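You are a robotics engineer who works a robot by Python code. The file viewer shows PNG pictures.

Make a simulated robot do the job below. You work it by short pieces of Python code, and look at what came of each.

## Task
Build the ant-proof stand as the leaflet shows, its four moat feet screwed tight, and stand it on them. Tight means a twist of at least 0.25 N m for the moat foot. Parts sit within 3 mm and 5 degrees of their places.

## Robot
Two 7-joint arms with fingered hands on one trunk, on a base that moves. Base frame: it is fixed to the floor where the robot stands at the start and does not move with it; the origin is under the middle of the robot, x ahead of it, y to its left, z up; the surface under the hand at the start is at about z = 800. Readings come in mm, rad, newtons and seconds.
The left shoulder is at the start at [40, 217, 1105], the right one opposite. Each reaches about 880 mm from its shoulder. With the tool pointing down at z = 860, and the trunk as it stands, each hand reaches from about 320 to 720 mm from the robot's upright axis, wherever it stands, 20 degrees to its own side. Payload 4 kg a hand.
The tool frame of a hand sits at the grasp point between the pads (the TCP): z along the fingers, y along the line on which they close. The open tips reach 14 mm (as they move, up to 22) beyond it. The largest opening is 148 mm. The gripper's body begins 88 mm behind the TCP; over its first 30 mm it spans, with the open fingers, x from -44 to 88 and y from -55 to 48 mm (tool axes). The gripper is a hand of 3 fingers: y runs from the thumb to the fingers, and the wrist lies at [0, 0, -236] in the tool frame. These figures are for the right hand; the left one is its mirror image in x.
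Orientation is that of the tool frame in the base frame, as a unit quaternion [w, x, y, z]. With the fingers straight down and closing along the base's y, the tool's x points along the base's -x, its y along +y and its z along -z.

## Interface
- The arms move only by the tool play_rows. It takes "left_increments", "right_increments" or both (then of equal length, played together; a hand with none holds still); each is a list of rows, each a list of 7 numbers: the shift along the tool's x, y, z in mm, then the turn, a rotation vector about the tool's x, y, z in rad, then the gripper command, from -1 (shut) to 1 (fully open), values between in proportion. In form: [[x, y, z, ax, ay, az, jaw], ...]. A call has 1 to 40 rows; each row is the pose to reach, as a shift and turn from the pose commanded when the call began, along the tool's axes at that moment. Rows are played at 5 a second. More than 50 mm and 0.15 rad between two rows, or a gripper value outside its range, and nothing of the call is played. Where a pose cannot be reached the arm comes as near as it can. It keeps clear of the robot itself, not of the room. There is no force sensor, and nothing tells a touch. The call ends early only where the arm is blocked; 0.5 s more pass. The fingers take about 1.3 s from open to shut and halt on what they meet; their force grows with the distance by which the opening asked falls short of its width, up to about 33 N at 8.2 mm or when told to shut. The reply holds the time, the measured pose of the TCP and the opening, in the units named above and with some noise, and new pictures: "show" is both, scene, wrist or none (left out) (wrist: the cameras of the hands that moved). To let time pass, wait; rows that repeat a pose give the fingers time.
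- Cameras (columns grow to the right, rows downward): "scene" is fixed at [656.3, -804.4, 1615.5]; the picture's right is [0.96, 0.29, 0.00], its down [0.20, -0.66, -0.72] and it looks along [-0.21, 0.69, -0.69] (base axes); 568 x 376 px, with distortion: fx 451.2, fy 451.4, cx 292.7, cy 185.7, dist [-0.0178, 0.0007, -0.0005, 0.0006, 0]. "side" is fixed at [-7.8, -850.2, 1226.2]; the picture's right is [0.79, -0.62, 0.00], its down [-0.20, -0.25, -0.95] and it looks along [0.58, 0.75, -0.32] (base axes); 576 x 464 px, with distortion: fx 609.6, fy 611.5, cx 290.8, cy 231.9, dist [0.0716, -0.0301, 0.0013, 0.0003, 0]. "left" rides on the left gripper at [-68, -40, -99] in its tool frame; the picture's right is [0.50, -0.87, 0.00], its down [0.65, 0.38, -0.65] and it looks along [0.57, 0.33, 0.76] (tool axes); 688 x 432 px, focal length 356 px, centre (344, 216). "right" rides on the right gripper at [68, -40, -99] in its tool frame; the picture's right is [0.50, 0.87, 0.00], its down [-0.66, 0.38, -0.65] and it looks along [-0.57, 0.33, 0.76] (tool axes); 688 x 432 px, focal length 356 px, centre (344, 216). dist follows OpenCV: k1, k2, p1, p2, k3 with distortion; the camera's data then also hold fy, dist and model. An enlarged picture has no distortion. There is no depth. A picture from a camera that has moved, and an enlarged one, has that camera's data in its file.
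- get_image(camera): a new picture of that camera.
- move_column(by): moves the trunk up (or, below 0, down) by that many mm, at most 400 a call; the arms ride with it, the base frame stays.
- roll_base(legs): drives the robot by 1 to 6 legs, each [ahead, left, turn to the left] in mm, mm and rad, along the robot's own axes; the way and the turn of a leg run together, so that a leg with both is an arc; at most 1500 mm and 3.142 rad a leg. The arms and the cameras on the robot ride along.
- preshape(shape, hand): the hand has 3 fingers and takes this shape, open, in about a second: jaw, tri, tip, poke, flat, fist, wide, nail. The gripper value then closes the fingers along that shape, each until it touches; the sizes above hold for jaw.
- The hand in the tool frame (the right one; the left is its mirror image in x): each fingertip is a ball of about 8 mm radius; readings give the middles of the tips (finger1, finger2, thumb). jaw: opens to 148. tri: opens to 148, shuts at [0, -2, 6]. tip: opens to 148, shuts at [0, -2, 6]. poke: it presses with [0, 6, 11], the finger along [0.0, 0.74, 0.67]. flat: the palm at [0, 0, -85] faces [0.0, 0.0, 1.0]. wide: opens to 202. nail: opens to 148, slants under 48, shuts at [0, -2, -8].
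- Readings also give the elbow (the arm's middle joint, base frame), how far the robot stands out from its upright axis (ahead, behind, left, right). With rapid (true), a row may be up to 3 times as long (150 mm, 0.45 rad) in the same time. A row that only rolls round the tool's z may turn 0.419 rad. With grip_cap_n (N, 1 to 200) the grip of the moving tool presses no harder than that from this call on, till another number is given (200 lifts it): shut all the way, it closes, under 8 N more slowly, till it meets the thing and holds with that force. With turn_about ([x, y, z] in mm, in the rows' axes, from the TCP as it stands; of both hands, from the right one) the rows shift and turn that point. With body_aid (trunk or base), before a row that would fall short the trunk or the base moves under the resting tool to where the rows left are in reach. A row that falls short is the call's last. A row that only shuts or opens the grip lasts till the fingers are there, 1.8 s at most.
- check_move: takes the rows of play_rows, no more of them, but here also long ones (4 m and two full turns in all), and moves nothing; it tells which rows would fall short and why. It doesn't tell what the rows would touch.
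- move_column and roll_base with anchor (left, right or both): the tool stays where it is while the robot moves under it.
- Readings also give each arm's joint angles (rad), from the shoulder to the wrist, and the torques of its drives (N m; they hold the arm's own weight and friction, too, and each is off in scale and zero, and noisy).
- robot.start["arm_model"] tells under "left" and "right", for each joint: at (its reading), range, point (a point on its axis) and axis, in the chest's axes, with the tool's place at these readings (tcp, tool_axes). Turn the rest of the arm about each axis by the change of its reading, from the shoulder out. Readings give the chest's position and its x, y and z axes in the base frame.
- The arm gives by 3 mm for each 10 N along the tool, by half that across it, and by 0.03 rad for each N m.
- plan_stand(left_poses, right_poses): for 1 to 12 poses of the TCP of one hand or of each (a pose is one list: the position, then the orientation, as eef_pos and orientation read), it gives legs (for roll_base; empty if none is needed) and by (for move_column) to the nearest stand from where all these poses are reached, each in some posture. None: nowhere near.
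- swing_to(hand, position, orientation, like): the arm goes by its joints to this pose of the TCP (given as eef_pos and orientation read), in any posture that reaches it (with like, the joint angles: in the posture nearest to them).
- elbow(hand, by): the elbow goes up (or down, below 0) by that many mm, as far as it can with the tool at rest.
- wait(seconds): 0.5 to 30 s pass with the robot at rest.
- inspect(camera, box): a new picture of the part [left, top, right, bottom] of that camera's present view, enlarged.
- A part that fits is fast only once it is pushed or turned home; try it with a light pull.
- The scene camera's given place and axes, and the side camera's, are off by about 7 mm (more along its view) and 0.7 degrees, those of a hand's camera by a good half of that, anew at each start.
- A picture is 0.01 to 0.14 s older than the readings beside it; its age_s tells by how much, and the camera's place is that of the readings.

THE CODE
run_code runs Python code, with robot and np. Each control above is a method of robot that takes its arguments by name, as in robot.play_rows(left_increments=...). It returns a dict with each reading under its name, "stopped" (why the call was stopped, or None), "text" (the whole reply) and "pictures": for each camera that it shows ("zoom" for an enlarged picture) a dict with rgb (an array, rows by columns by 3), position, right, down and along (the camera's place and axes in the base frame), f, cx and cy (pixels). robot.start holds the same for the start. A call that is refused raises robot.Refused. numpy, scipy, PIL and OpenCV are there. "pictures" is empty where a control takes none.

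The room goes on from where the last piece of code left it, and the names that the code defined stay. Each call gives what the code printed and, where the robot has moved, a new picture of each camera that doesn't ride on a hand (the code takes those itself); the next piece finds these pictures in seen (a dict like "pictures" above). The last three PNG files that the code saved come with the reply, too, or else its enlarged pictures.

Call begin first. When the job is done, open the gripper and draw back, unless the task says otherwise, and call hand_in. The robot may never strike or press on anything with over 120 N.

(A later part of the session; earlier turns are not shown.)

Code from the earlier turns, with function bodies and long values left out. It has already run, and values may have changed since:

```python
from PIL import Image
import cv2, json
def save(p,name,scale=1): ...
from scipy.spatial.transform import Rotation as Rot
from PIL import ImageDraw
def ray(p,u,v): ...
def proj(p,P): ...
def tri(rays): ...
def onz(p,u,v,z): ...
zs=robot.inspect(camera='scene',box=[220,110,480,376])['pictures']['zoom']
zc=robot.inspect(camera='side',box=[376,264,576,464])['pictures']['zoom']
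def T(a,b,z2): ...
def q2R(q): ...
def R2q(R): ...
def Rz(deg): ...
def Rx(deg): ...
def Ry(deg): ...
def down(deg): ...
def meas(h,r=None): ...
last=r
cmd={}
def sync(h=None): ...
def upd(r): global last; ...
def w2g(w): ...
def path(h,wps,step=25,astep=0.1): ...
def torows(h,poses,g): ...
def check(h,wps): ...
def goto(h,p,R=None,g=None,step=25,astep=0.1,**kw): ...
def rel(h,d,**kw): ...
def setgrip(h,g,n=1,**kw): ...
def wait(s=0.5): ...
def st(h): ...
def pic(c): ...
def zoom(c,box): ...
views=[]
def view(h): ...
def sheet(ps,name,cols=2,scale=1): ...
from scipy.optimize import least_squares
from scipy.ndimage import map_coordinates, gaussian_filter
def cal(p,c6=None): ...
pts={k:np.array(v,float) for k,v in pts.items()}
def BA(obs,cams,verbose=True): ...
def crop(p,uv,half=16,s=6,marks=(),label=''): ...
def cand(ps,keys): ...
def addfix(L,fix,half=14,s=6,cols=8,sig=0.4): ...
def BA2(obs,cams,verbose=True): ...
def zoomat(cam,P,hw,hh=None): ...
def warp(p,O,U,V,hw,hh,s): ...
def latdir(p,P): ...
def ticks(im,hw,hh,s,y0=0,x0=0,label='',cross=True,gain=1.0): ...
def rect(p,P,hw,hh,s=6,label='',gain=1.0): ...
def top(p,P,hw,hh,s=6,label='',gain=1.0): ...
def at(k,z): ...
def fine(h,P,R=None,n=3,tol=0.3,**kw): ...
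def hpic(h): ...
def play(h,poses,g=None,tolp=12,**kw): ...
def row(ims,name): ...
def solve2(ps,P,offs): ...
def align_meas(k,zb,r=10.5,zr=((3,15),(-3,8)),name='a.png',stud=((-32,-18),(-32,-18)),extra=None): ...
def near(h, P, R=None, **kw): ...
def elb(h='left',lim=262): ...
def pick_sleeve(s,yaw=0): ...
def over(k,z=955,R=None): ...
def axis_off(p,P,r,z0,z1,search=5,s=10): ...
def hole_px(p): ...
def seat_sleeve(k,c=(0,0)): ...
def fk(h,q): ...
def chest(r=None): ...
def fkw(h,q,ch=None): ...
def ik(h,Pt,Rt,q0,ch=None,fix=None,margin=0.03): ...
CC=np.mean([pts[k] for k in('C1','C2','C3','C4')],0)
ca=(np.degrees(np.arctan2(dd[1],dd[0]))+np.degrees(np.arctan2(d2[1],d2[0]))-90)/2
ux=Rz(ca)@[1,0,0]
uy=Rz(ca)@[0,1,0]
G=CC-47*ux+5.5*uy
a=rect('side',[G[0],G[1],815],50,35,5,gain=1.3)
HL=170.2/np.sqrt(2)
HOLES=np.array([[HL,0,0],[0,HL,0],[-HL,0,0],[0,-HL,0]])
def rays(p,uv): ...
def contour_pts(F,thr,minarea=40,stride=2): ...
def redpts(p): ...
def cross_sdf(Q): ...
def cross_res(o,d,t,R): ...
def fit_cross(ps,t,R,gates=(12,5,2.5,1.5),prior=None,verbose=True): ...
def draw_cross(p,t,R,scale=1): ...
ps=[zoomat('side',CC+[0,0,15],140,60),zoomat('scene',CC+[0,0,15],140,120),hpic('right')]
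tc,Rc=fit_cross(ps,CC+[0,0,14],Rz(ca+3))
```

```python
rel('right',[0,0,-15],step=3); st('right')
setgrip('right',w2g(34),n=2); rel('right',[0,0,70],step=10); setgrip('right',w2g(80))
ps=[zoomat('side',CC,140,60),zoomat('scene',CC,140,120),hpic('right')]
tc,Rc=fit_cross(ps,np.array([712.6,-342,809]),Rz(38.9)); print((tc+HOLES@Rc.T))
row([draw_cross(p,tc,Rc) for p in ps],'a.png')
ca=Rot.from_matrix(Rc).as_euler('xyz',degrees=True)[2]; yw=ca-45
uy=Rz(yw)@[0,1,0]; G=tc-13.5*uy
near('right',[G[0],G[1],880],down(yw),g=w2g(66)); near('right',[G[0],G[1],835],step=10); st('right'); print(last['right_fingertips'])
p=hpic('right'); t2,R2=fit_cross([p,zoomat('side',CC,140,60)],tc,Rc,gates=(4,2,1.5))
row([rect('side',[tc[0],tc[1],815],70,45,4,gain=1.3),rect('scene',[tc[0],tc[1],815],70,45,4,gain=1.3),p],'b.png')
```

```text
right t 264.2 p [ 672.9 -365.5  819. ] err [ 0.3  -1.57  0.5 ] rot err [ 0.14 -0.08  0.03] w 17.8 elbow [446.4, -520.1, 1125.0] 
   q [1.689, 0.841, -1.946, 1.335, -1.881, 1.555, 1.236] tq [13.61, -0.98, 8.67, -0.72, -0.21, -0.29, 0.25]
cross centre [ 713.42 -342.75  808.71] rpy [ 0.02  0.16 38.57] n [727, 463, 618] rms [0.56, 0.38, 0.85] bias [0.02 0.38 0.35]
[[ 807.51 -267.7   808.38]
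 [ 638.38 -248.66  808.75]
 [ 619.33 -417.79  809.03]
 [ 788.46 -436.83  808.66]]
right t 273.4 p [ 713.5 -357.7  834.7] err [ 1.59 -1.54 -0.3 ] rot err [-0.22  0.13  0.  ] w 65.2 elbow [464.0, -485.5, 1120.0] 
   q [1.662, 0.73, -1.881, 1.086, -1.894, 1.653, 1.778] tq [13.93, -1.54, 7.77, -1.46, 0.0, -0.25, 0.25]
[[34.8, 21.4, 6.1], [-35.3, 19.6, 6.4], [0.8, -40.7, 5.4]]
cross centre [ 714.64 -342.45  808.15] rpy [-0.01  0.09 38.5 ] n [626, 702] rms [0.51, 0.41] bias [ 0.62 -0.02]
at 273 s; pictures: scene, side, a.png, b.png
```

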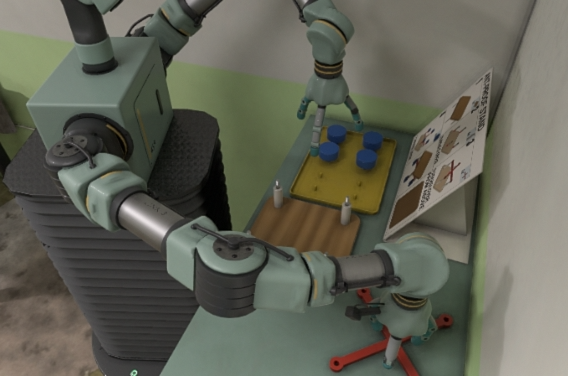

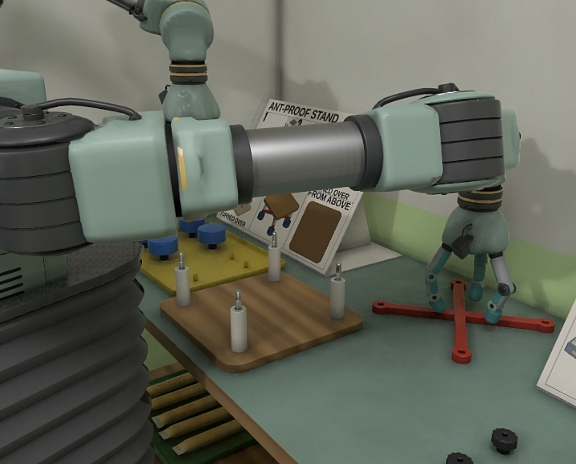

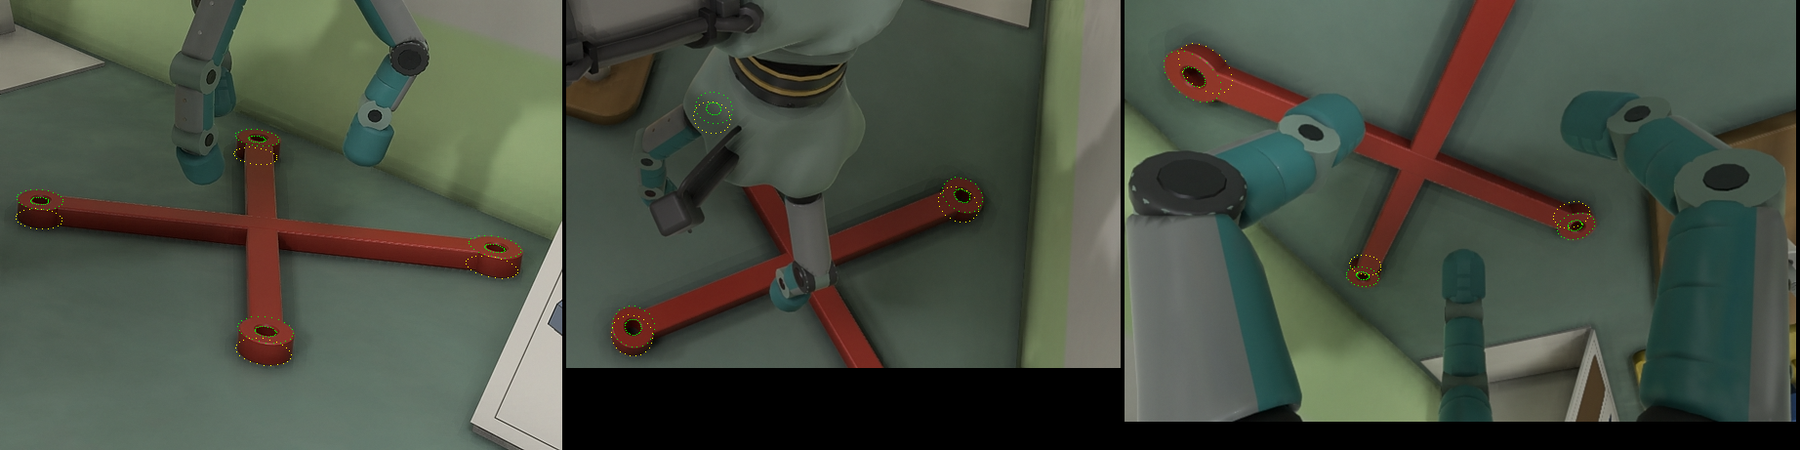

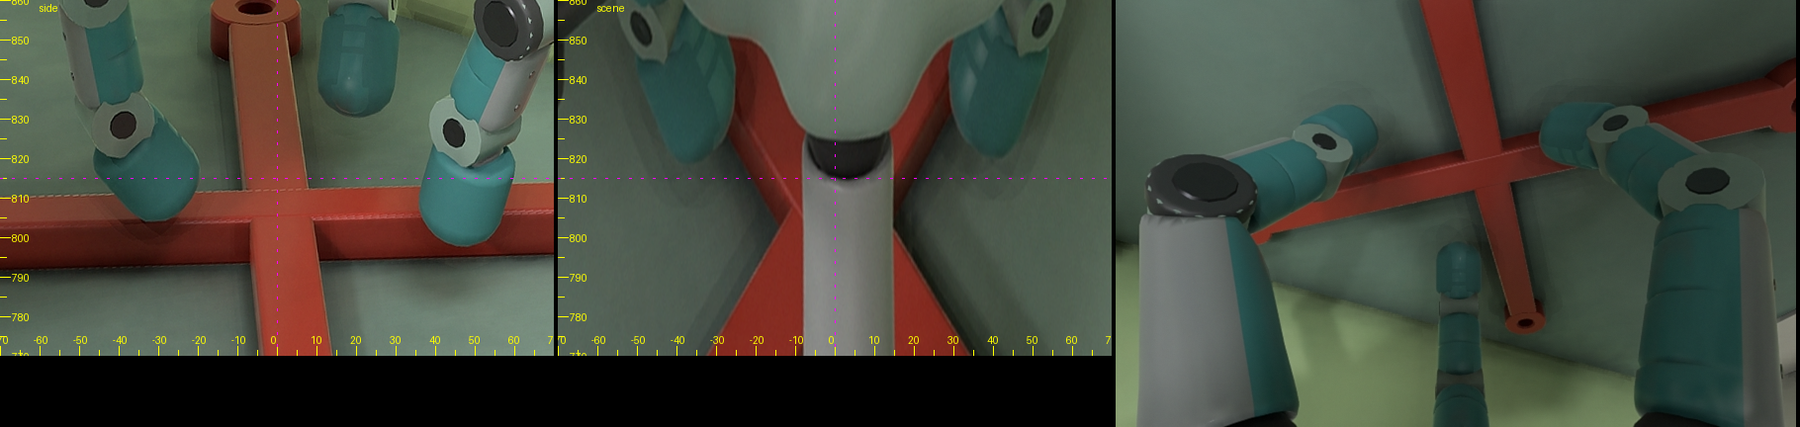

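```python
rel('right',[-0.5,1.2,817-meas('right')[0][2]],step=4); st('right')
setgrip('right',-1,n=3,grip_cap_n=10); print(last['right_gripper_width'],last['right_fingertips'])
setgrip('right',-1,n=3,grip_cap_n=18); print(last['right_gripper_width'],last['right_fingertips'])
a=rect('side',[tc[0],tc[1],815],50,35,5,gain=1.3)
rel('right',[0,0,16],step=4); st('right'); print(last['right_fingertips'])
ps=[zoomat('side',CC+[0,0,15],140,60),zoomat('scene',CC+[0,0,15],140,120),hpic('right')]
tc,Rc=fit_cross(ps,tc+[0,0,15],Rc); print((tc+HOLES@Rc.T))
row([draw_cross(p,tc,Rc) for p in ps],'a.png')
row([a,rect('side',[tc[0],tc[1],825],50,35,5,gain=1.3)],'b.png')
```

```text
right t 274.7 p [ 710.8 -355.2  817.4] err [-0.61 -0.24  0.1 ] rot err [-0.22  0.13  0.  ] w 65.2 elbow [464.0, -485.8, 1110.1] 
   q [1.625, 0.728, -1.873, 1.089, -1.897, 1.618, 1.801] tq [13.79, -0.68, 7.78, -0.95, -0.15, -0.27, 0.27]
17.5 [[20.4, 11.0, 4.6], [-20.6, 10.5, 6.1], [-0.1, -7.7, 5.7]]
17.1 [[20.4, 11.0, 4.6], [-19.4, 10.6, 5.1], [-0.5, -6.9, 5.1]]
right t 279.6 p [ 711.2 -354.9  833. ] err [-0.21  0.06 -0.3 ] rot err [-0.22  0.13  0.  ] w 17.1 elbow [464.7, -484.2, 1118.9] 
   q [1.656, 0.731, -1.878, 1.096, -1.897, 1.649, 1.789] tq [15.12, -1.66, 7.86, -1.11, -0.02, -0.08, 0.11]
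[[20.4, 11.0, 4.6], [-19.4, 10.6, 5.1], [-0.5, -6.9, 5.1]]
cross centre [ 714.47 -341.98  824.66] rpy [-0.91  0.81 38.91] n [584, 394, 520] rms [0.63, 0.56, 0.69] bias [-0.18  0.36  0.65]
[[ 808.1  -266.4   822.95]
 [ 638.86 -248.36  822.75]
 [ 620.83 -417.57  826.36]
 [ 790.07 -435.6   826.56]]
at 280 s; pictures: scene, side, a.png, b.png
```

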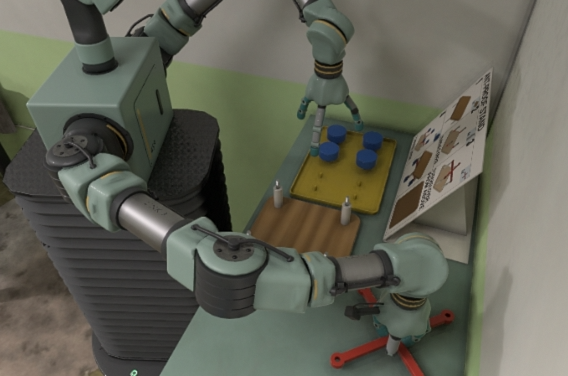

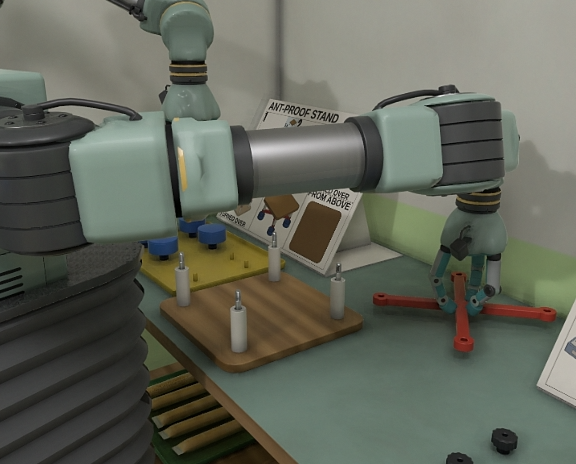

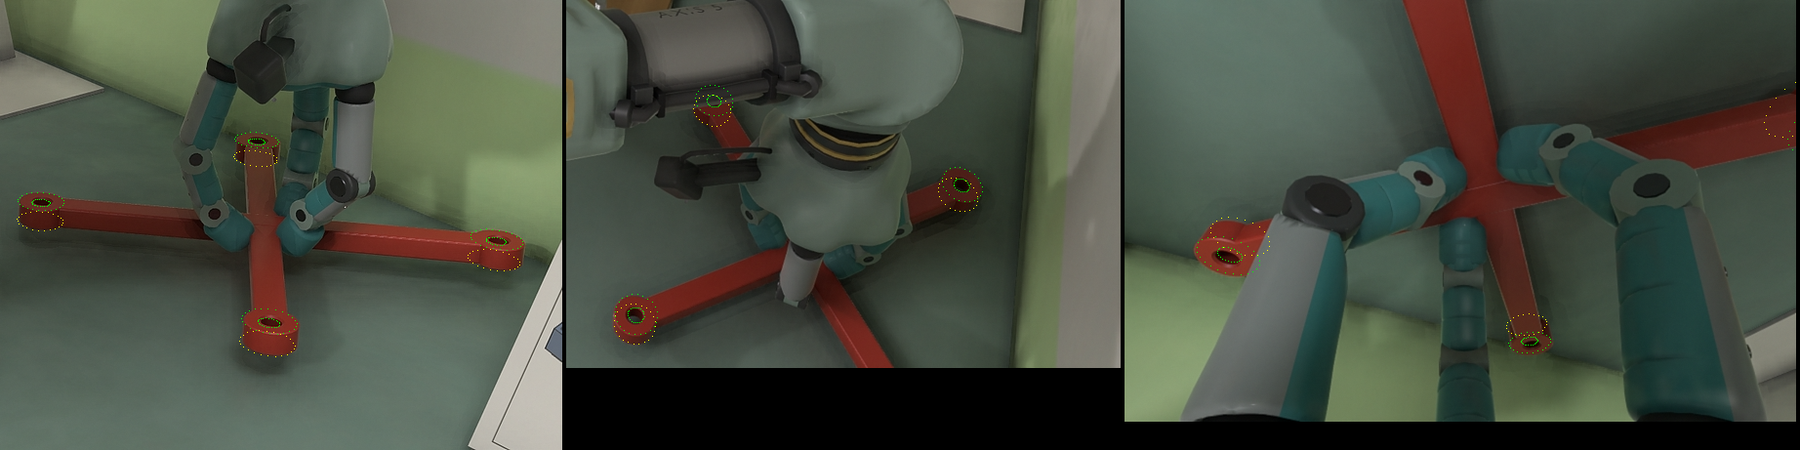

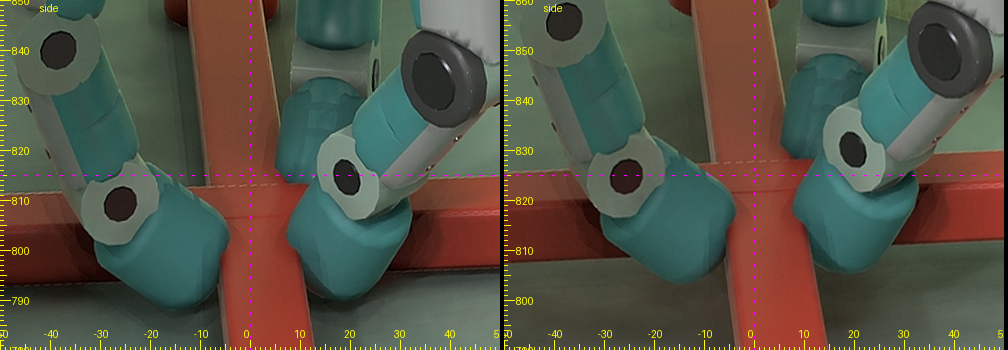

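```python
BC=np.mean([pts[k] for k in('NL','FL','FR','NR')],0)
dd=pts['FL']-pts['NR']; d2=pts['NL']-pts['FR']; ba=(np.degrees(np.arctan2(dd[1],dd[0]))+np.degrees(np.arctan2(d2[1],d2[0]))-90)/2; print(BC,ba)
ph,Rh=meas('right'); inh=(Rh.T@(tc-ph),Rh.T@Rc)
def hand_for(t,R): 
    S=R@inh[1].T; return t-S@inh[0],S
rel('right',[0,0,115],step=12)
P,S=hand_for(np.array([BC[0],BC[1],940]),Rz(ba)); print(P)
sync('right'); goto('right',P,S,step=15); st('right')
P,S=hand_for(np.array([BC[0],BC[1],920]),Rz(ba)); near('right',P,S,step=5); st('right')
def cross_now(extra=True):
    ph,Rh=meas('right'); t0,R0_=ph+Rh@inh[0],Rh@inh[1]
    ps=[zoomat('side',t0,135,55),zoomat('scene',t0,140,120),hpic('right'),hpic('left')]
    t,R=fit_cross(ps,t0,R0_,gates=(5,2.5,1.5))
    print('holes - studs',[(k,(t+R@(h+[0,0,-12])-pts[k]).round(1).tolist()) for k,h in zip(('FL','NL','NR','FR'),HOLES)])
    sheet([draw_cross(p,t,R) for p in ps],'a.png')
    return t,R,ps
tc,Rc,ps=cross_now()
```

```text
[ 471.34 -154.54  897.8 ] 42.147816504869496
[ 468.81 -167.8   948.06]
right t 286.8 p [ 468.5 -166.7  949.6] err [-0.31  1.1   1.54] rot err [0.39 0.18 0.21] w 17.0 elbow [467.3, -450.0, 1188.2] 
   q [1.852, 0.632, -1.656, 2.065, -1.911, 1.827, 2.731] tq [12.58, -2.29, 9.52, -1.27, 0.12, -0.17, 0.23]
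right t 288.6 p [ 468.5 -166.1  929.1] err [-0.31  1.7   1.04] rot err [0.28 0.19 0.1 ] w 17.0 elbow [467.0, -451.9, 1183.1] 
   q [1.826, 0.634, -1.691, 2.075, -1.932, 1.782, 2.758] tq [12.03, -0.81, 9.07, -0.91, -0.14, -0.27, 0.32]
cross centre [ 470.54 -154.84  923.2 ] rpy [ 0.64 -0.   42.27] n [607, 298, 534, 170] rms [0.52, 0.66, 0.67, 0.74] bias [ 0.12  0.13  0.7  -3.24]
holes - studs [('FL', [-1.2, -0.0, 13.4]), ('NL', [-0.9, -0.4, 15.0]), ('NR', [-0.7, -0.4, 13.3]), ('FR', [-0.8, 0.1, 12.0])]
at 289 s; pictures: scene, side, a.png
```

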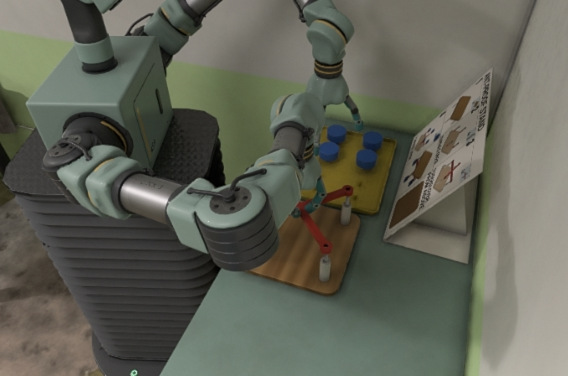

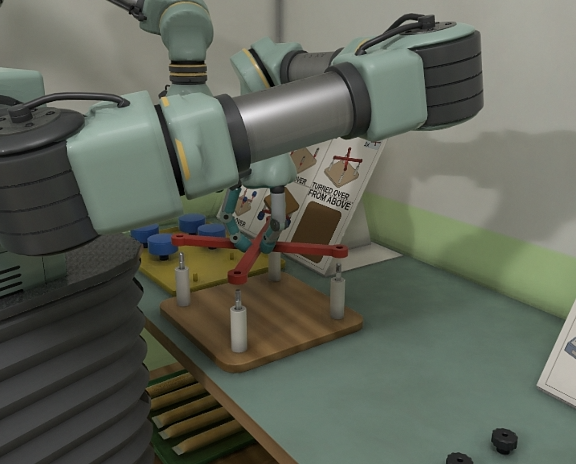

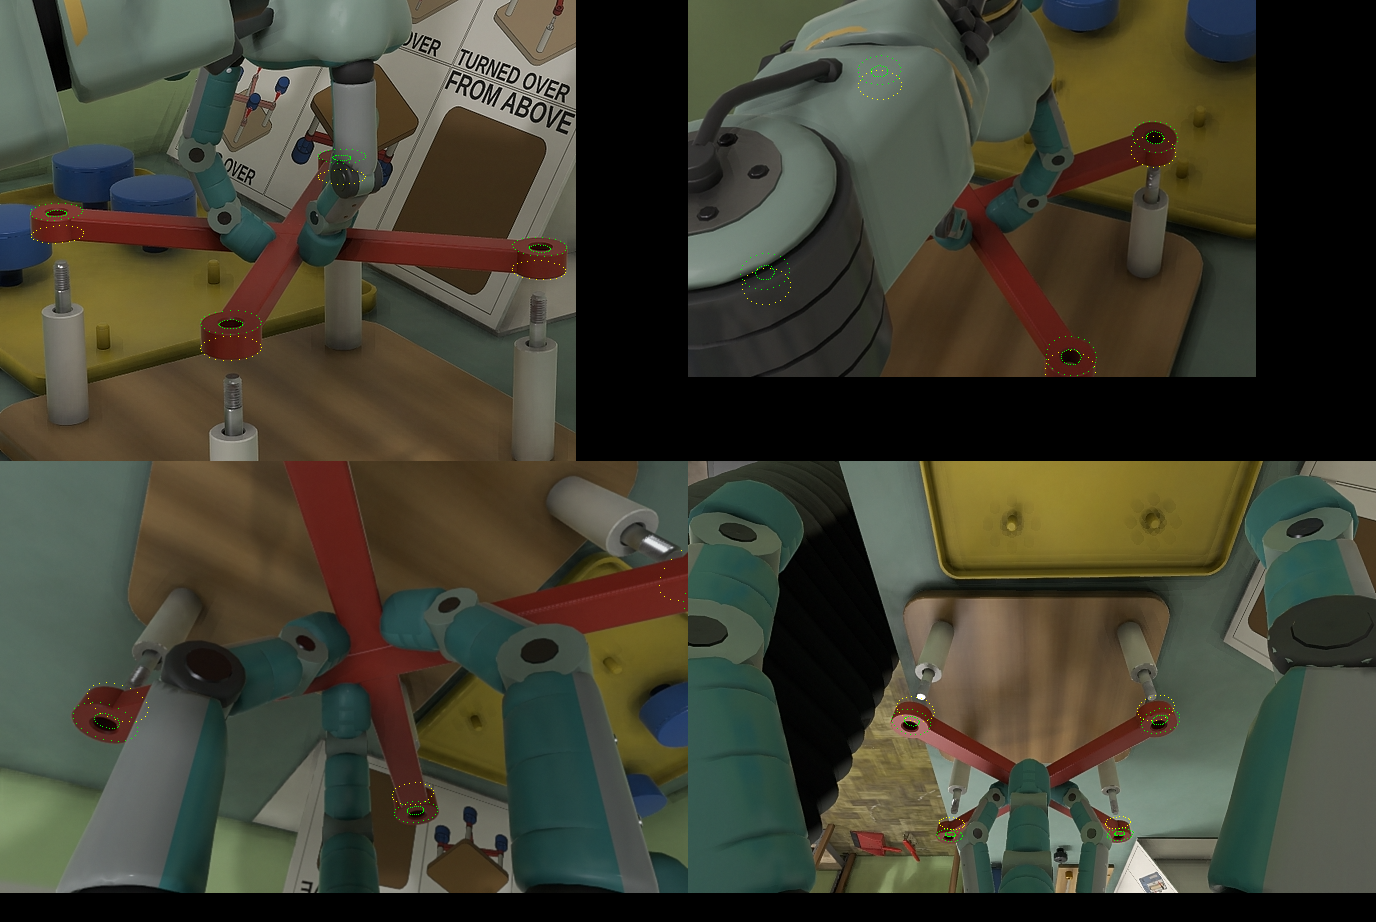

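```python
def move_cross(tc,Rc,t,R,step=3):
    D=R@Rc.T; p,S=cmd['right']; pm,_=meas('right')
    goto('right',p+(t+D@(pm-tc)-pm),D@S,step=step)
move_cross(tc,Rc,np.array([BC[0]+0.2,BC[1],913.5]),Rz(ba)); st('right')
def boss_diff(zb):
    A=[];b=[];ims=[]
    for c,k in [('side','NL'),('side','NR'),('side','FR'),('scene','FL'),('scene','FR'),('left','NL'),('left','FL')]:
        p=zoomat(c,at(k,897),22,28)
        a_=axis_off(p,pts[k],12.9,zb+3,zb+10,3); s_=axis_off(p,pts[k],4,876,890,2.5) if c=='side' else axis_off(p,pts[k],4,878,884,2.5)
        l=latdir(p,pts[k]); rr=pts[k]-BC
        A.append([l[0],l[1],(-rr[1]*l[0]+rr[0]*l[1])/120]); b.append(a_[0]-s_[0]); print(c,k,np.array(a_),np.array(s_),round(b[-1],2))
        ims.append(rect(p,at(k,897),20,28,6,label=c+k,gain=1.3))
    x=np.linalg.lstsq(np.array(A),np.array(b),rcond=None)[0]; print('dx,dy,turn(mm at holes)',x,'res',np.array(A)@x-b)
    row(ims,'b.png'); return x
x=boss_diff(901.5)
```

```text
right t 289.7 p [ 470.4 -167.   919. ] err [0.66 0.45 0.56] rot err [0.28 0.06 0.22] w 17.0 elbow [468.1, -449.2, 1177.8] 
   q [1.812, 0.628, -1.703, 2.082, -1.957, 1.772, 2.773] tq [12.29, -0.78, 8.76, -0.39, -0.12, -0.33, 0.18]
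side NL [ 0.1  12.85  2.29] [0.05 3.9  6.17] 0.05
side NR [ 0.6  12.75  9.23] [-0.1   3.95  9.16] 0.7
side FR [ 0.45 13.    3.16] [-0.2   3.95 12.74] 0.65
scene FL [-0.2  12.75  1.21] [0.3  3.95 4.36] -0.5
scene FR [-0.2  12.75  3.9 ] [0.45 4.   4.47] -0.65
left NL [-0.3  12.85  5.75] [-0.    3.95 37.72] -0.3
left FL [ 2.3  12.95  4.24] [1.05 4.   7.77] 1.25
dx,dy,turn(mm at holes) [-0.47 -1.55  0.16] res [ 0.18 -0.11  0.07 -0.25  0.05  0.07 -0.16]
at 290 s; pictures: scene, side, b.png
```

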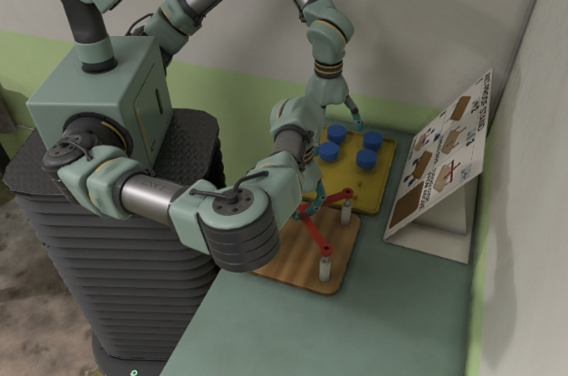

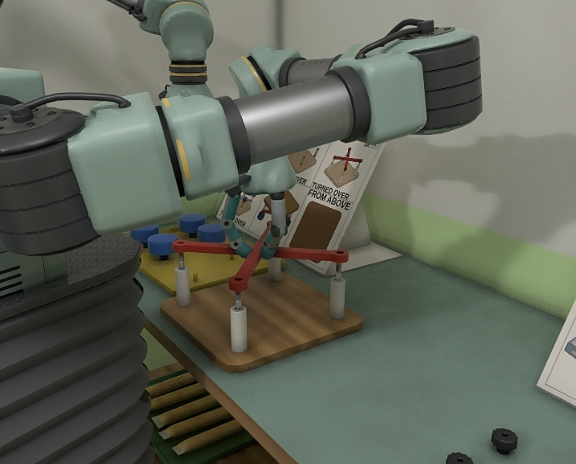

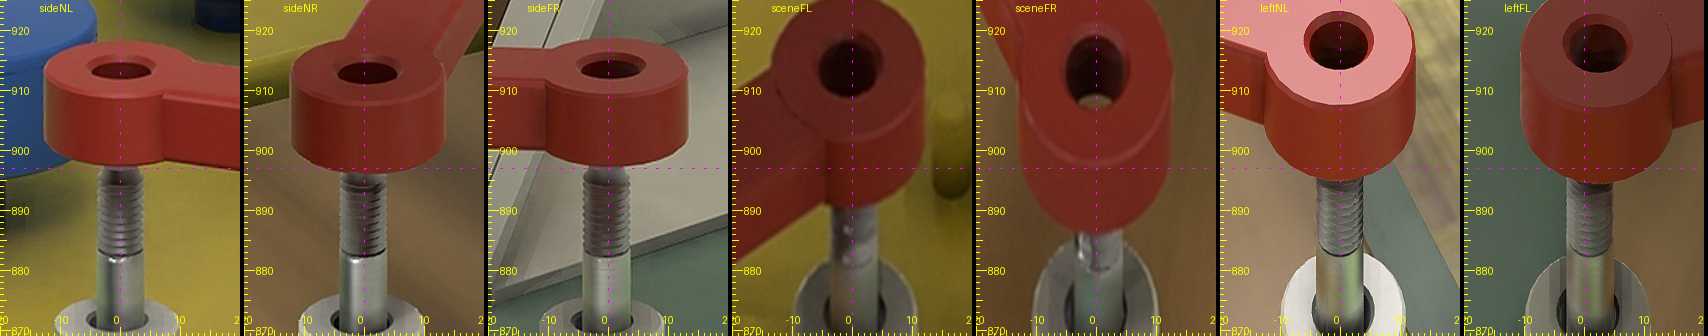

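```python
rel('right',[0.4,1.4,-1]); st('right'); x=boss_diff(901)
```

```text
right t 290.2 p [ 471.3 -165.9  919.1] err [1.16 0.15 1.66] rot err [0.28 0.06 0.22] w 17.0 elbow [468.7, -450.4, 1176.5] 
   q [1.81, 0.625, -1.703, 2.077, -1.958, 1.772, 2.773] tq [11.82, -1.82, 9.0, -1.37, -0.17, -0.2, 0.37]
side NL [ 0.3  12.95  2.32] [0.05 3.9  6.19] 0.25
side NR [ 0.6  12.75  8.73] [-0.1   3.95  9.1 ] 0.7
side FR [ 0.2  12.85  3.2 ] [-0.2   3.95 12.71] 0.4
scene FL [ 0.3  12.75  1.21] [0.25 4.   4.73] 0.05
scene FR [ 1.05 12.9   3.67] [0.45 4.   5.15] 0.6
left NL [-0.25 13.    5.87] [-0.    3.95 34.28] -0.25
left FL [ 1.05 13.    4.44] [1.05 4.   7.83] -0.0
dx,dy,turn(mm at holes) [ 0.29 -0.24  0.37] res [-0.02  0.03  0.01 -0.01 -0.04  0.02 -0.05]
at 290 s; pictures: scene, side, b.png
```

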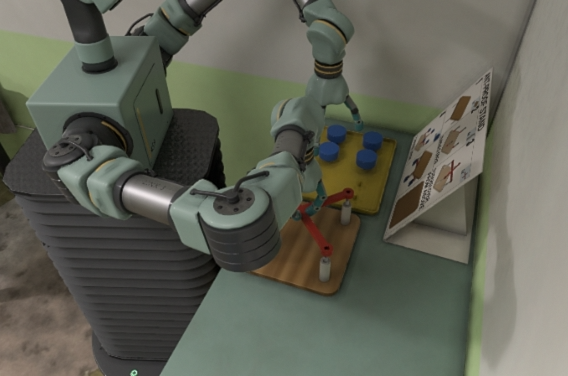

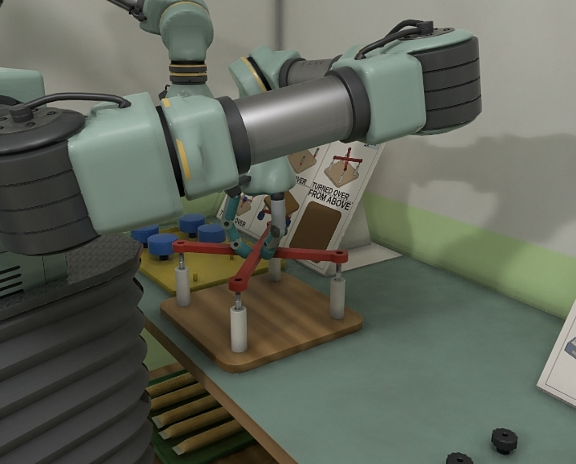

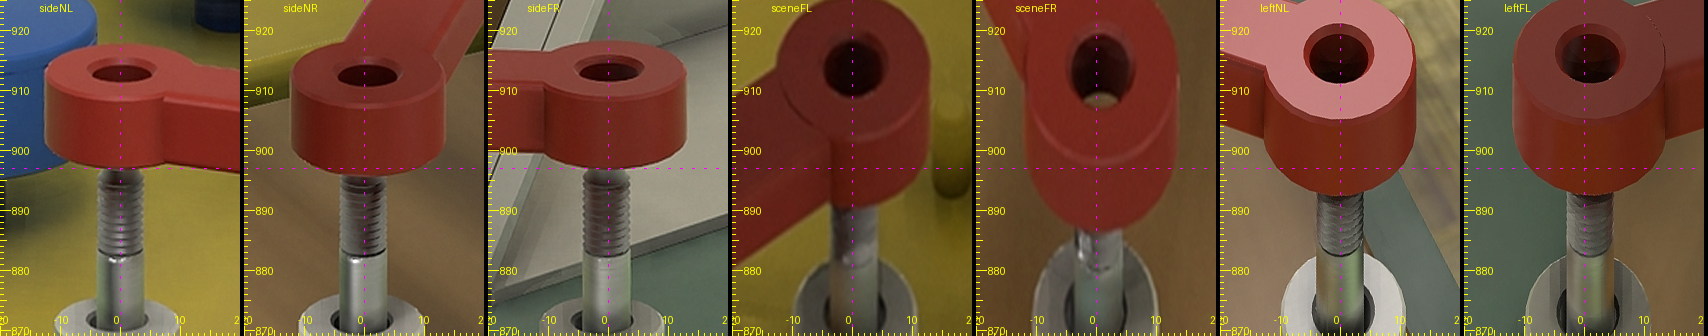

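```python
goto('right',cmd['right'][0]+[-0.3,0.1,-13],Rz(-0.15)@cmd['right'][1],step=1.5); st('right')
def corners(name='b.png',z=890):
    row([rect(c,at(k,z),20,28,6,label=c+k,gain=1.3) for c,k in [('side','NL'),('side','NR'),('side','FR'),('scene','FL'),('scene','FR'),('left','NL'),('left','FL')]],name)
corners()
```

```text
right t 292.4 p [ 470.8 -164.7  905.9] err [0.96 1.25 1.46] rot err [0.28 0.06 0.37] w 17.0 elbow [474.3, -444.9, 1168.9] 
   q [1.782, 0.623, -1.714, 2.082, -1.983, 1.752, 2.789] tq [12.48, -0.7, 9.01, -0.65, -0.08, -0.31, 0.27]
at 292 s; pictures: scene, side, b.png
```

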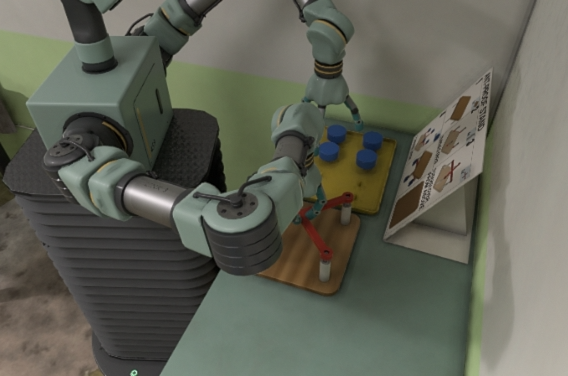

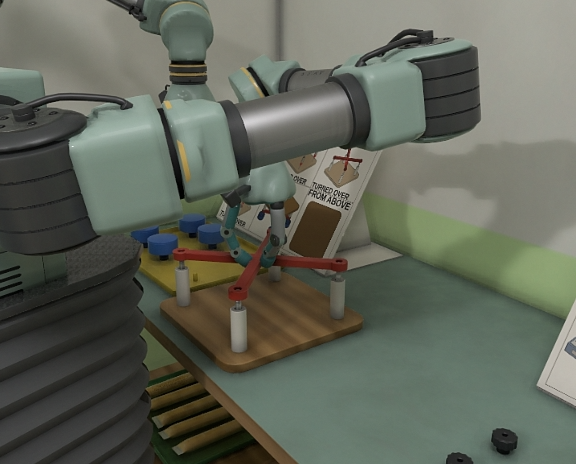

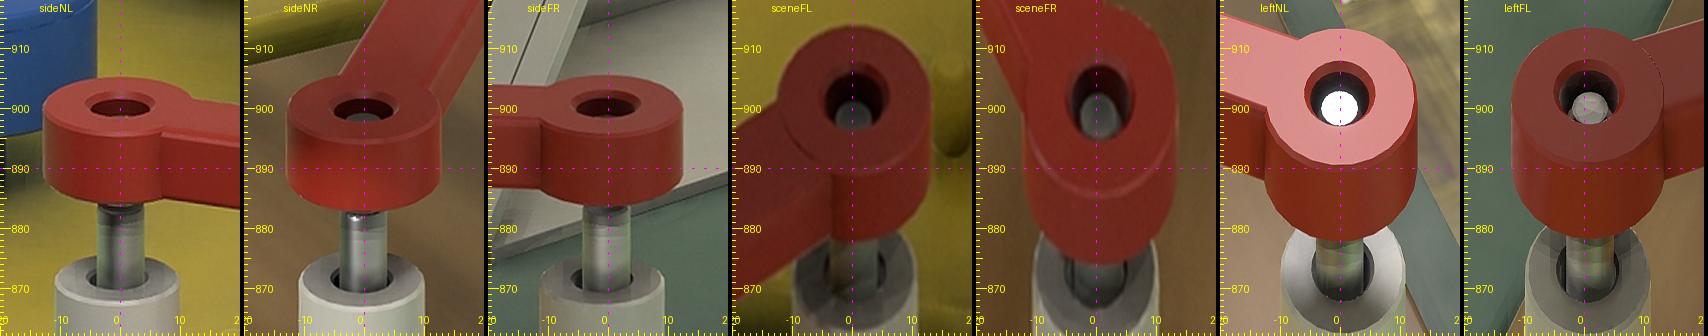

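```python
rel('right',[0,-0.4,-17],step=2); st('right')
setgrip('right',w2g(55),n=2); rel('right',[0,0,90],step=10); st('right')
corners(z=880)
```

```text
right t 294.6 p [ 470.4 -165.6  889.5] err [0.56 0.75 2.06] rot err [0.28 0.06 0.37] w 17.0 elbow [474.8, -445.1, 1157.7] 
   q [1.749, 0.623, -1.726, 2.089, -2.014, 1.731, 2.806] tq [12.11, -0.7, 8.99, -1.02, -0.12, -0.14, 0.21]
right t 299.1 p [ 471.  -167.3  977.1] err [ 1.16 -0.95 -0.34] rot err [ 0.17 -0.05 -0.09] w 56.2 elbow [461.1, -446.9, 1210.9] 
   q [1.916, 0.618, -1.649, 2.032, -1.874, 1.876, 2.697] tq [11.66, -0.61, 8.43, -1.23, -0.08, -0.25, 0.26]
at 299 s; pictures: scene, side, b.png
```

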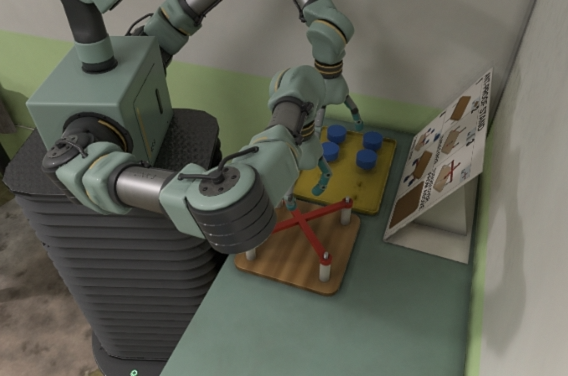

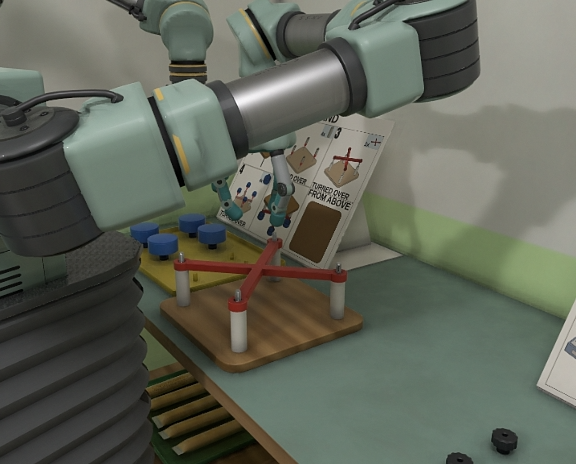

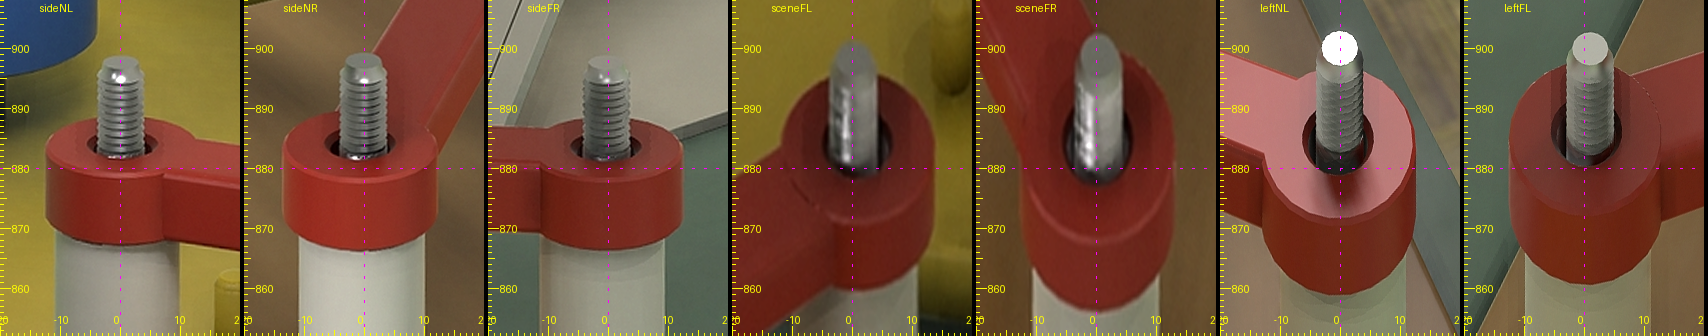

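```python
goto('right',[520,-330,1030],down(0)); goto('right',[520,-470,1060],down(0)); st('right')
def chest_at(x,y,yaw,dz=0):
    return (np.array([x,y,1105+dz])+Rz(yaw)@[8,0,0],Rz(yaw))
ql=np.array(last['left_joint angles'])
for x,y,yaw in [(30,-250,15),(30,-280,10),(30,-290,15),(30,-320,10),(30,-320,0),(30,-250,25)]:
    ch=chest_at(x,y,yaw); out=[]
    for k,z in [('Fnr',845),('Ffr',845),('Fnl',845),('Ffl',845),('Ffl',960),('FL',940),('FR',940),('NL',940),('NR',940)]:
        q,err=ik('left',at(k,z),down(0),ql,ch,{2:-2.2}); out.append('%s %d q4=%.2f%s'%(k,fkw('left',q,ch)[2][3][1],q[3],'' if err<1 else '!'))
    print(x,y,yaw,' | '.join(out))
```

```text
right t 303.5 p [ 519.9 -469.9 1059.4] err [-0.1  0.1 -0.6] rot err [ 0.23 -0.23  0.  ] w 56.2 elbow [313.2, -644.0, 1204.8] 
   q [2.454, 1.232, -2.051, 1.799, -2.101, 2.356, 1.504] tq [7.84, -15.3, 8.68, -1.46, -0.03, -0.21, 0.27]
30 -250 15 Fnr 258 q4=1.64 | Ffr 185 q4=1.07 | Fnl 276 q4=1.43 | Ffl 192 q4=0.77 | Ffl 181 q4=0.70 | FL 70 q4=1.29 | FR -67 q4=1.09 | NL 141 q4=2.08 | NR -50 q4=1.91
30 -280 10 Fnr 249 q4=1.66 | Ffr 180 q4=1.13 | Fnl 262 q4=1.44 | Ffl 184 q4=0.81 | Ffl 174 q4=0.75 | FL 77 q4=1.41 | FR -57 q4=1.28 | NL 154 q4=2.16 | NR -33 q4=2.03
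30 -290 15 Fnr 229 q4=1.56 | Ffr 153 q4=0.96 | Fnl 240 q4=1.31 | Ffl 142 q4=0.52 | Ffl 124 q4=0.37 | FL 58 q4=1.30 | FR -71 q4=1.18 | NL 139 q4=2.09 | NR -43 q4=1.98
30 -320 10 Fnr 217 q4=1.57 | Ffr 146 q4=1.01 | Fnl 224 q4=1.30 | Ffl 133 q4=0.55 | Ffl 117 q4=0.43 | FL 64 q4=1.41 | FR -61 q4=1.35 | NL 149 q4=2.16 | NR -25 q4=2.10
30 -320 0 Fnr 235 q4=1.72 | Ffr 177 q4=1.24 | Fnl 240 q4=1.45 | Ffl 175 q4=0.91 | Ffl 168 q4=0.85 | FL 95 q4=1.60 | FR -35 q4=1.55 | NL 174 q4=2.30 | NR -5 q4=2.24
30 -250 25 Fnr 227 q4=1.45 | Ffr 136 q4=0.72 | Fnl 244 q4=1.22 | Ffl 116 q4=0.19! | Ffl 114 q4=0.19! | FL 34 q4=1.04 | FR -48 q4=1.05! | NL 110 q4=1.93 | NR -80 q4=1.78
at 304 s; pictures: scene, side
```

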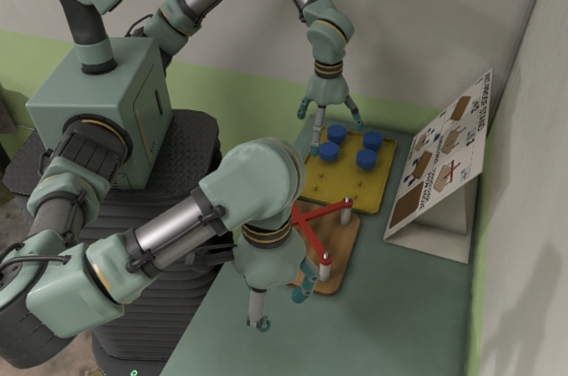

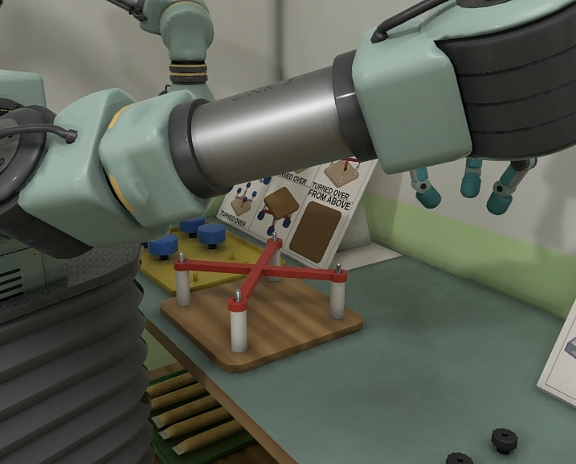

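```python
def bluepts(p):
    a=gaussian_filter(np.asarray(p['rgb']).astype(float),(.5,.5,0)); R_,G_,B_=a[...,0],a[...,1],a[...,2]
    F=np.clip((B_-1.28*G_)/(0.25*B_+10)*20,-25,25)
    return contour_pts(F,2,stride=1)
def foot_res(o,d,t,R):
    o=(o-t)@R; d=d@R
    s0=-(d[:,:2]@o[:2])/(d[:,:2]**2).sum(1); sa=(-0.4-o[2])/d[:,2]; sb=(-23.8-o[2])/d[:,2]
    s=np.clip(s0,np.minimum(sa,sb),np.maximum(sa,sb)); Q=o+s[:,None]*d
    return np.hypot(Q[:,0],Q[:,1])-27.95
def fit_foot(ps,t,R=np.eye(3),gates=(5,2.5,1.2,0.8),tilt=True,verbose=True):
    data=[rays(p,bluepts(p)) for p in ps]; x=np.zeros(5+len(ps))
    def pose(x): return t+x[:3],Rot.from_rotvec([x[3]/30,x[4]/30,0]).as_matrix()@R
    for g in gates:
        sel=[np.abs(foot_res(o,d,*pose(x))-x[5+i])<g for i,(o,d) in enumerate(data)]
        w=[min(1,np.sqrt(300/max(m.sum(),1))) for m in sel]
        f=lambda x: np.concatenate([w[i]*(foot_res(o,d[m],*pose(x))-x[5+i]) for i,((o,d),m) in enumerate(zip(data,sel))]+[x[5:]*8,x[3:5]*(0.3 if tilt else 100),x[:3]*0.05])
        x=least_squares(f,x,loss='soft_l1',f_scale=g/5).x if tilt else least_squares(lambda y:f(np.r_[y[:3],0,0,y[5:]]),x,loss='soft_l1',f_scale=g/5).x*np.r_[1,1,1,0,0,np.ones(len(ps))]
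    t2,R2=pose(x)
    if verbose: print('foot top',t2,'axis tilt deg',np.degrees(R2[:2,2]),'n',[int(m.sum()) for m in sel],'rms',[round(float(np.std(foot_res(o,d[m],t2,R2))),2) if m.any() else None for (o,d),m in zip(data,sel)],'bias',x[5:])
    return t2,R2
def draw_foot(p,t,R):
    q=cal(p); I=Image.fromarray(np.asarray(p['rgb'])); d=ImageDraw.Draw(I); a=np.linspace(0,2*np.pi,48,endpoint=False)
    for u,v in bluepts(p)[::3]: d.point((u,v),fill=(255,0,0))
    for r_,z in((28,0),(28,-24),(8.5,-42.3)):
        for u,v in proj(q,t+np.stack([r_*np.cos(a),r_*np.sin(a),z+0*a],1)@R.T): d.ellipse((u-.7,v-.7,u+.7,v+.7),fill=(0,255,0) if z>-5 else (255,255,0))
    return np.asarray(I)
goto('left',[540,90,960],down(0),g=w2g(78)); elb()
near('left',at('Ffr',900)); st('left')
ps=[hpic('left'),zoomat('side',at('Ffr',830),40,35),zoomat('scene',at('Ffr',830),40,35)]
tf,Rf=fit_foot(ps[:1],pts['Ffr'],tilt=False)
tf,Rf=fit_foot(ps,pts['Ffr']); print(pts['Ffr'])
row([draw_foot(p,tf,Rf) for p in ps],'a.png')
```

```text
left t 309.8 p [571.4 151.4 899.5] err [ 0.4  0.1 -0.5] rot err [ 0.    0.23 -0.  ] w 78.3 elbow [315.2, 245.4, 1215.7] 
   q [1.939, 0.309, -2.211, 1.23, -1.459, 1.463, -1.541] tq [20.27, -2.84, 4.89, -2.29, -0.19, -0.11, -0.01]
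foot top [568.56 150.86 843.39] axis tilt deg [0. 0.] n [228] rms [0.13] bias [-0.]
foot top [569.56 150.24 843.61] axis tilt deg [ 1.63 -1.21] n [218, 312, 124] rms [0.28, 0.33, 0.5] bias [ 0.16 -0.39 -1.4 ]
[571.  151.3 843.3]
at 310 s; pictures: scene, side, a.png
```

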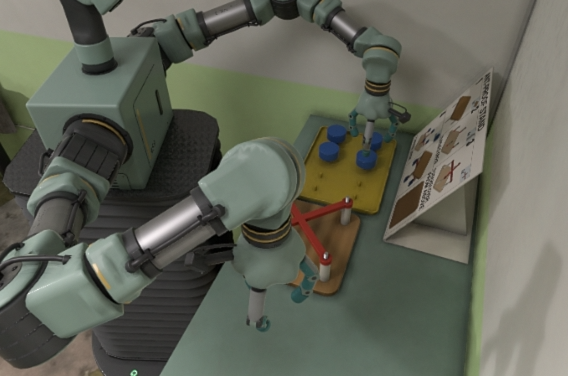

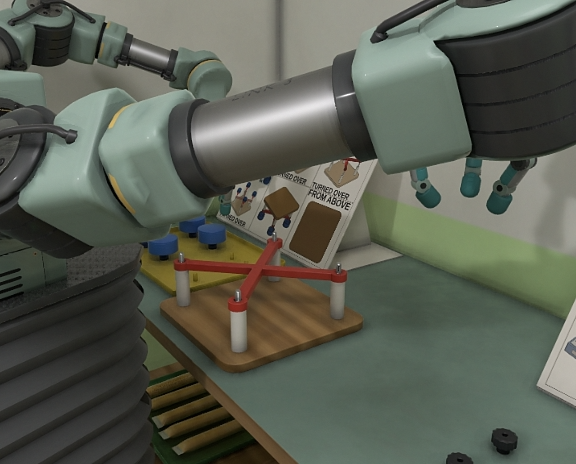

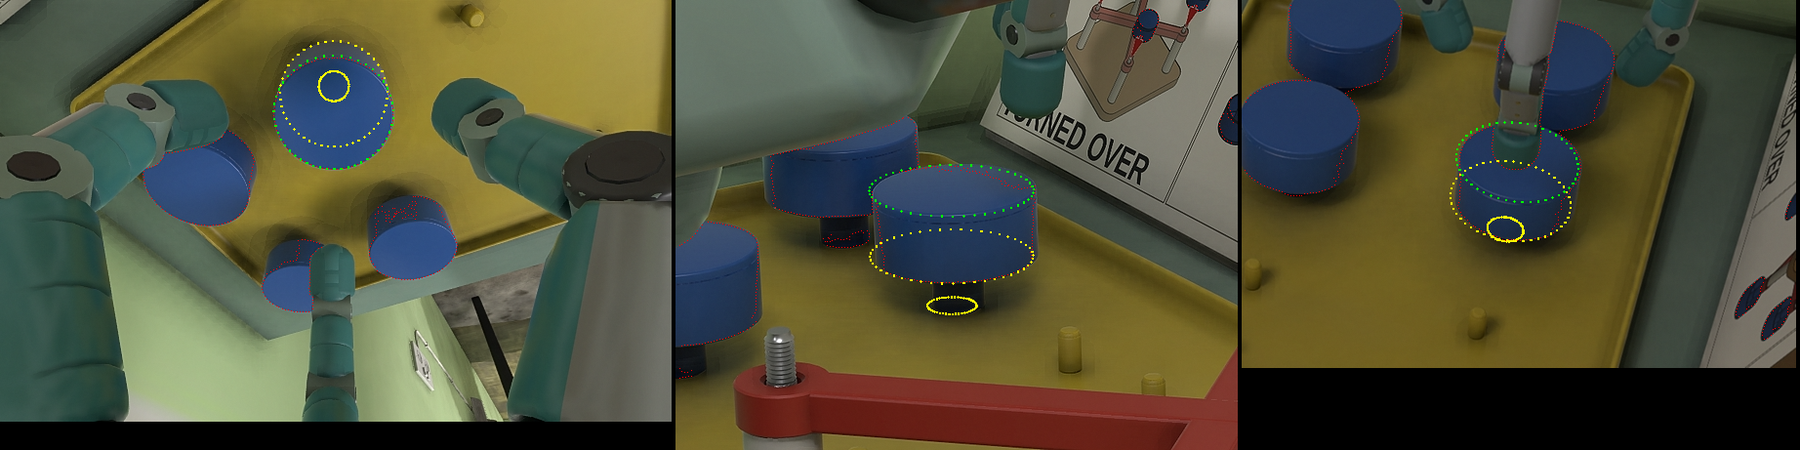

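```python
def inhand_foot(name=None):
    p=hpic('left'); ph,Rh=p['tcp']
    t,R=fit_foot([p],ph+[0,0,1.5],tilt=False,verbose=False); print('foot in hand (tool)',Rh.T@(t-ph))
    return p,t,R
near('left',[568.8,150.9,860],step=8); near('left',[568.8,150.9,842],step=6); st('left')
p0,t0,_=inhand_foot()
setgrip('left',-1,n=3,grip_cap_n=10); print(last['left_gripper_width'],last['left_fingertips'])
setgrip('left',-1,n=2,grip_cap_n=15); print(last['left_gripper_width'],last['left_fingertips'])
rel('left',[0,0,26],step=5); st('left')
p,t,R=inhand_foot()
row([rect('side',[568.8,150.9,845],50,50,5,gain=1.4),rect('scene',[568.8,150.9,845],50,50,5,gain=1.4),draw_foot(p,t,R)],'a.png')
```

```text
left t 314.6 p [567.  152.5 841.4] err [-1.8  1.6 -0.6] rot err [0.   0.23 0.11] w 78.3 elbow [324.3, 248.0, 1187.2] 
   q [1.845, 0.312, -2.234, 1.257, -1.48, 1.337, -1.459] tq [20.58, -1.64, 5.29, -1.53, -0.14, -0.07, -0.08]
foot in hand (tool) [-2.64 -1.29 -2.86]
51.8 [[-31.0, 18.0, 6.0], [25.6, 15.1, 5.1], [0.5, -33.2, 6.7]]
50.8 [[-29.9, 18.2, 6.5], [25.6, 15.1, 5.1], [0.5, -33.2, 6.7]]
left t 318.3 p [567.3 151.8 868.1] err [-1.5  0.9  0.1] rot err [ 0.    0.23 -0.  ] w 50.8 elbow [317.8, 249.2, 1200.9] 
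   q [1.892, 0.318, -2.227, 1.267, -1.47, 1.382, -1.482] tq [21.64, -1.62, 6.38, -1.42, 0.04, 0.17, -0.11]
foot in hand (tool) [-2.11  0.88 -3.39]
at 318 s; pictures: scene, side, a.png
```

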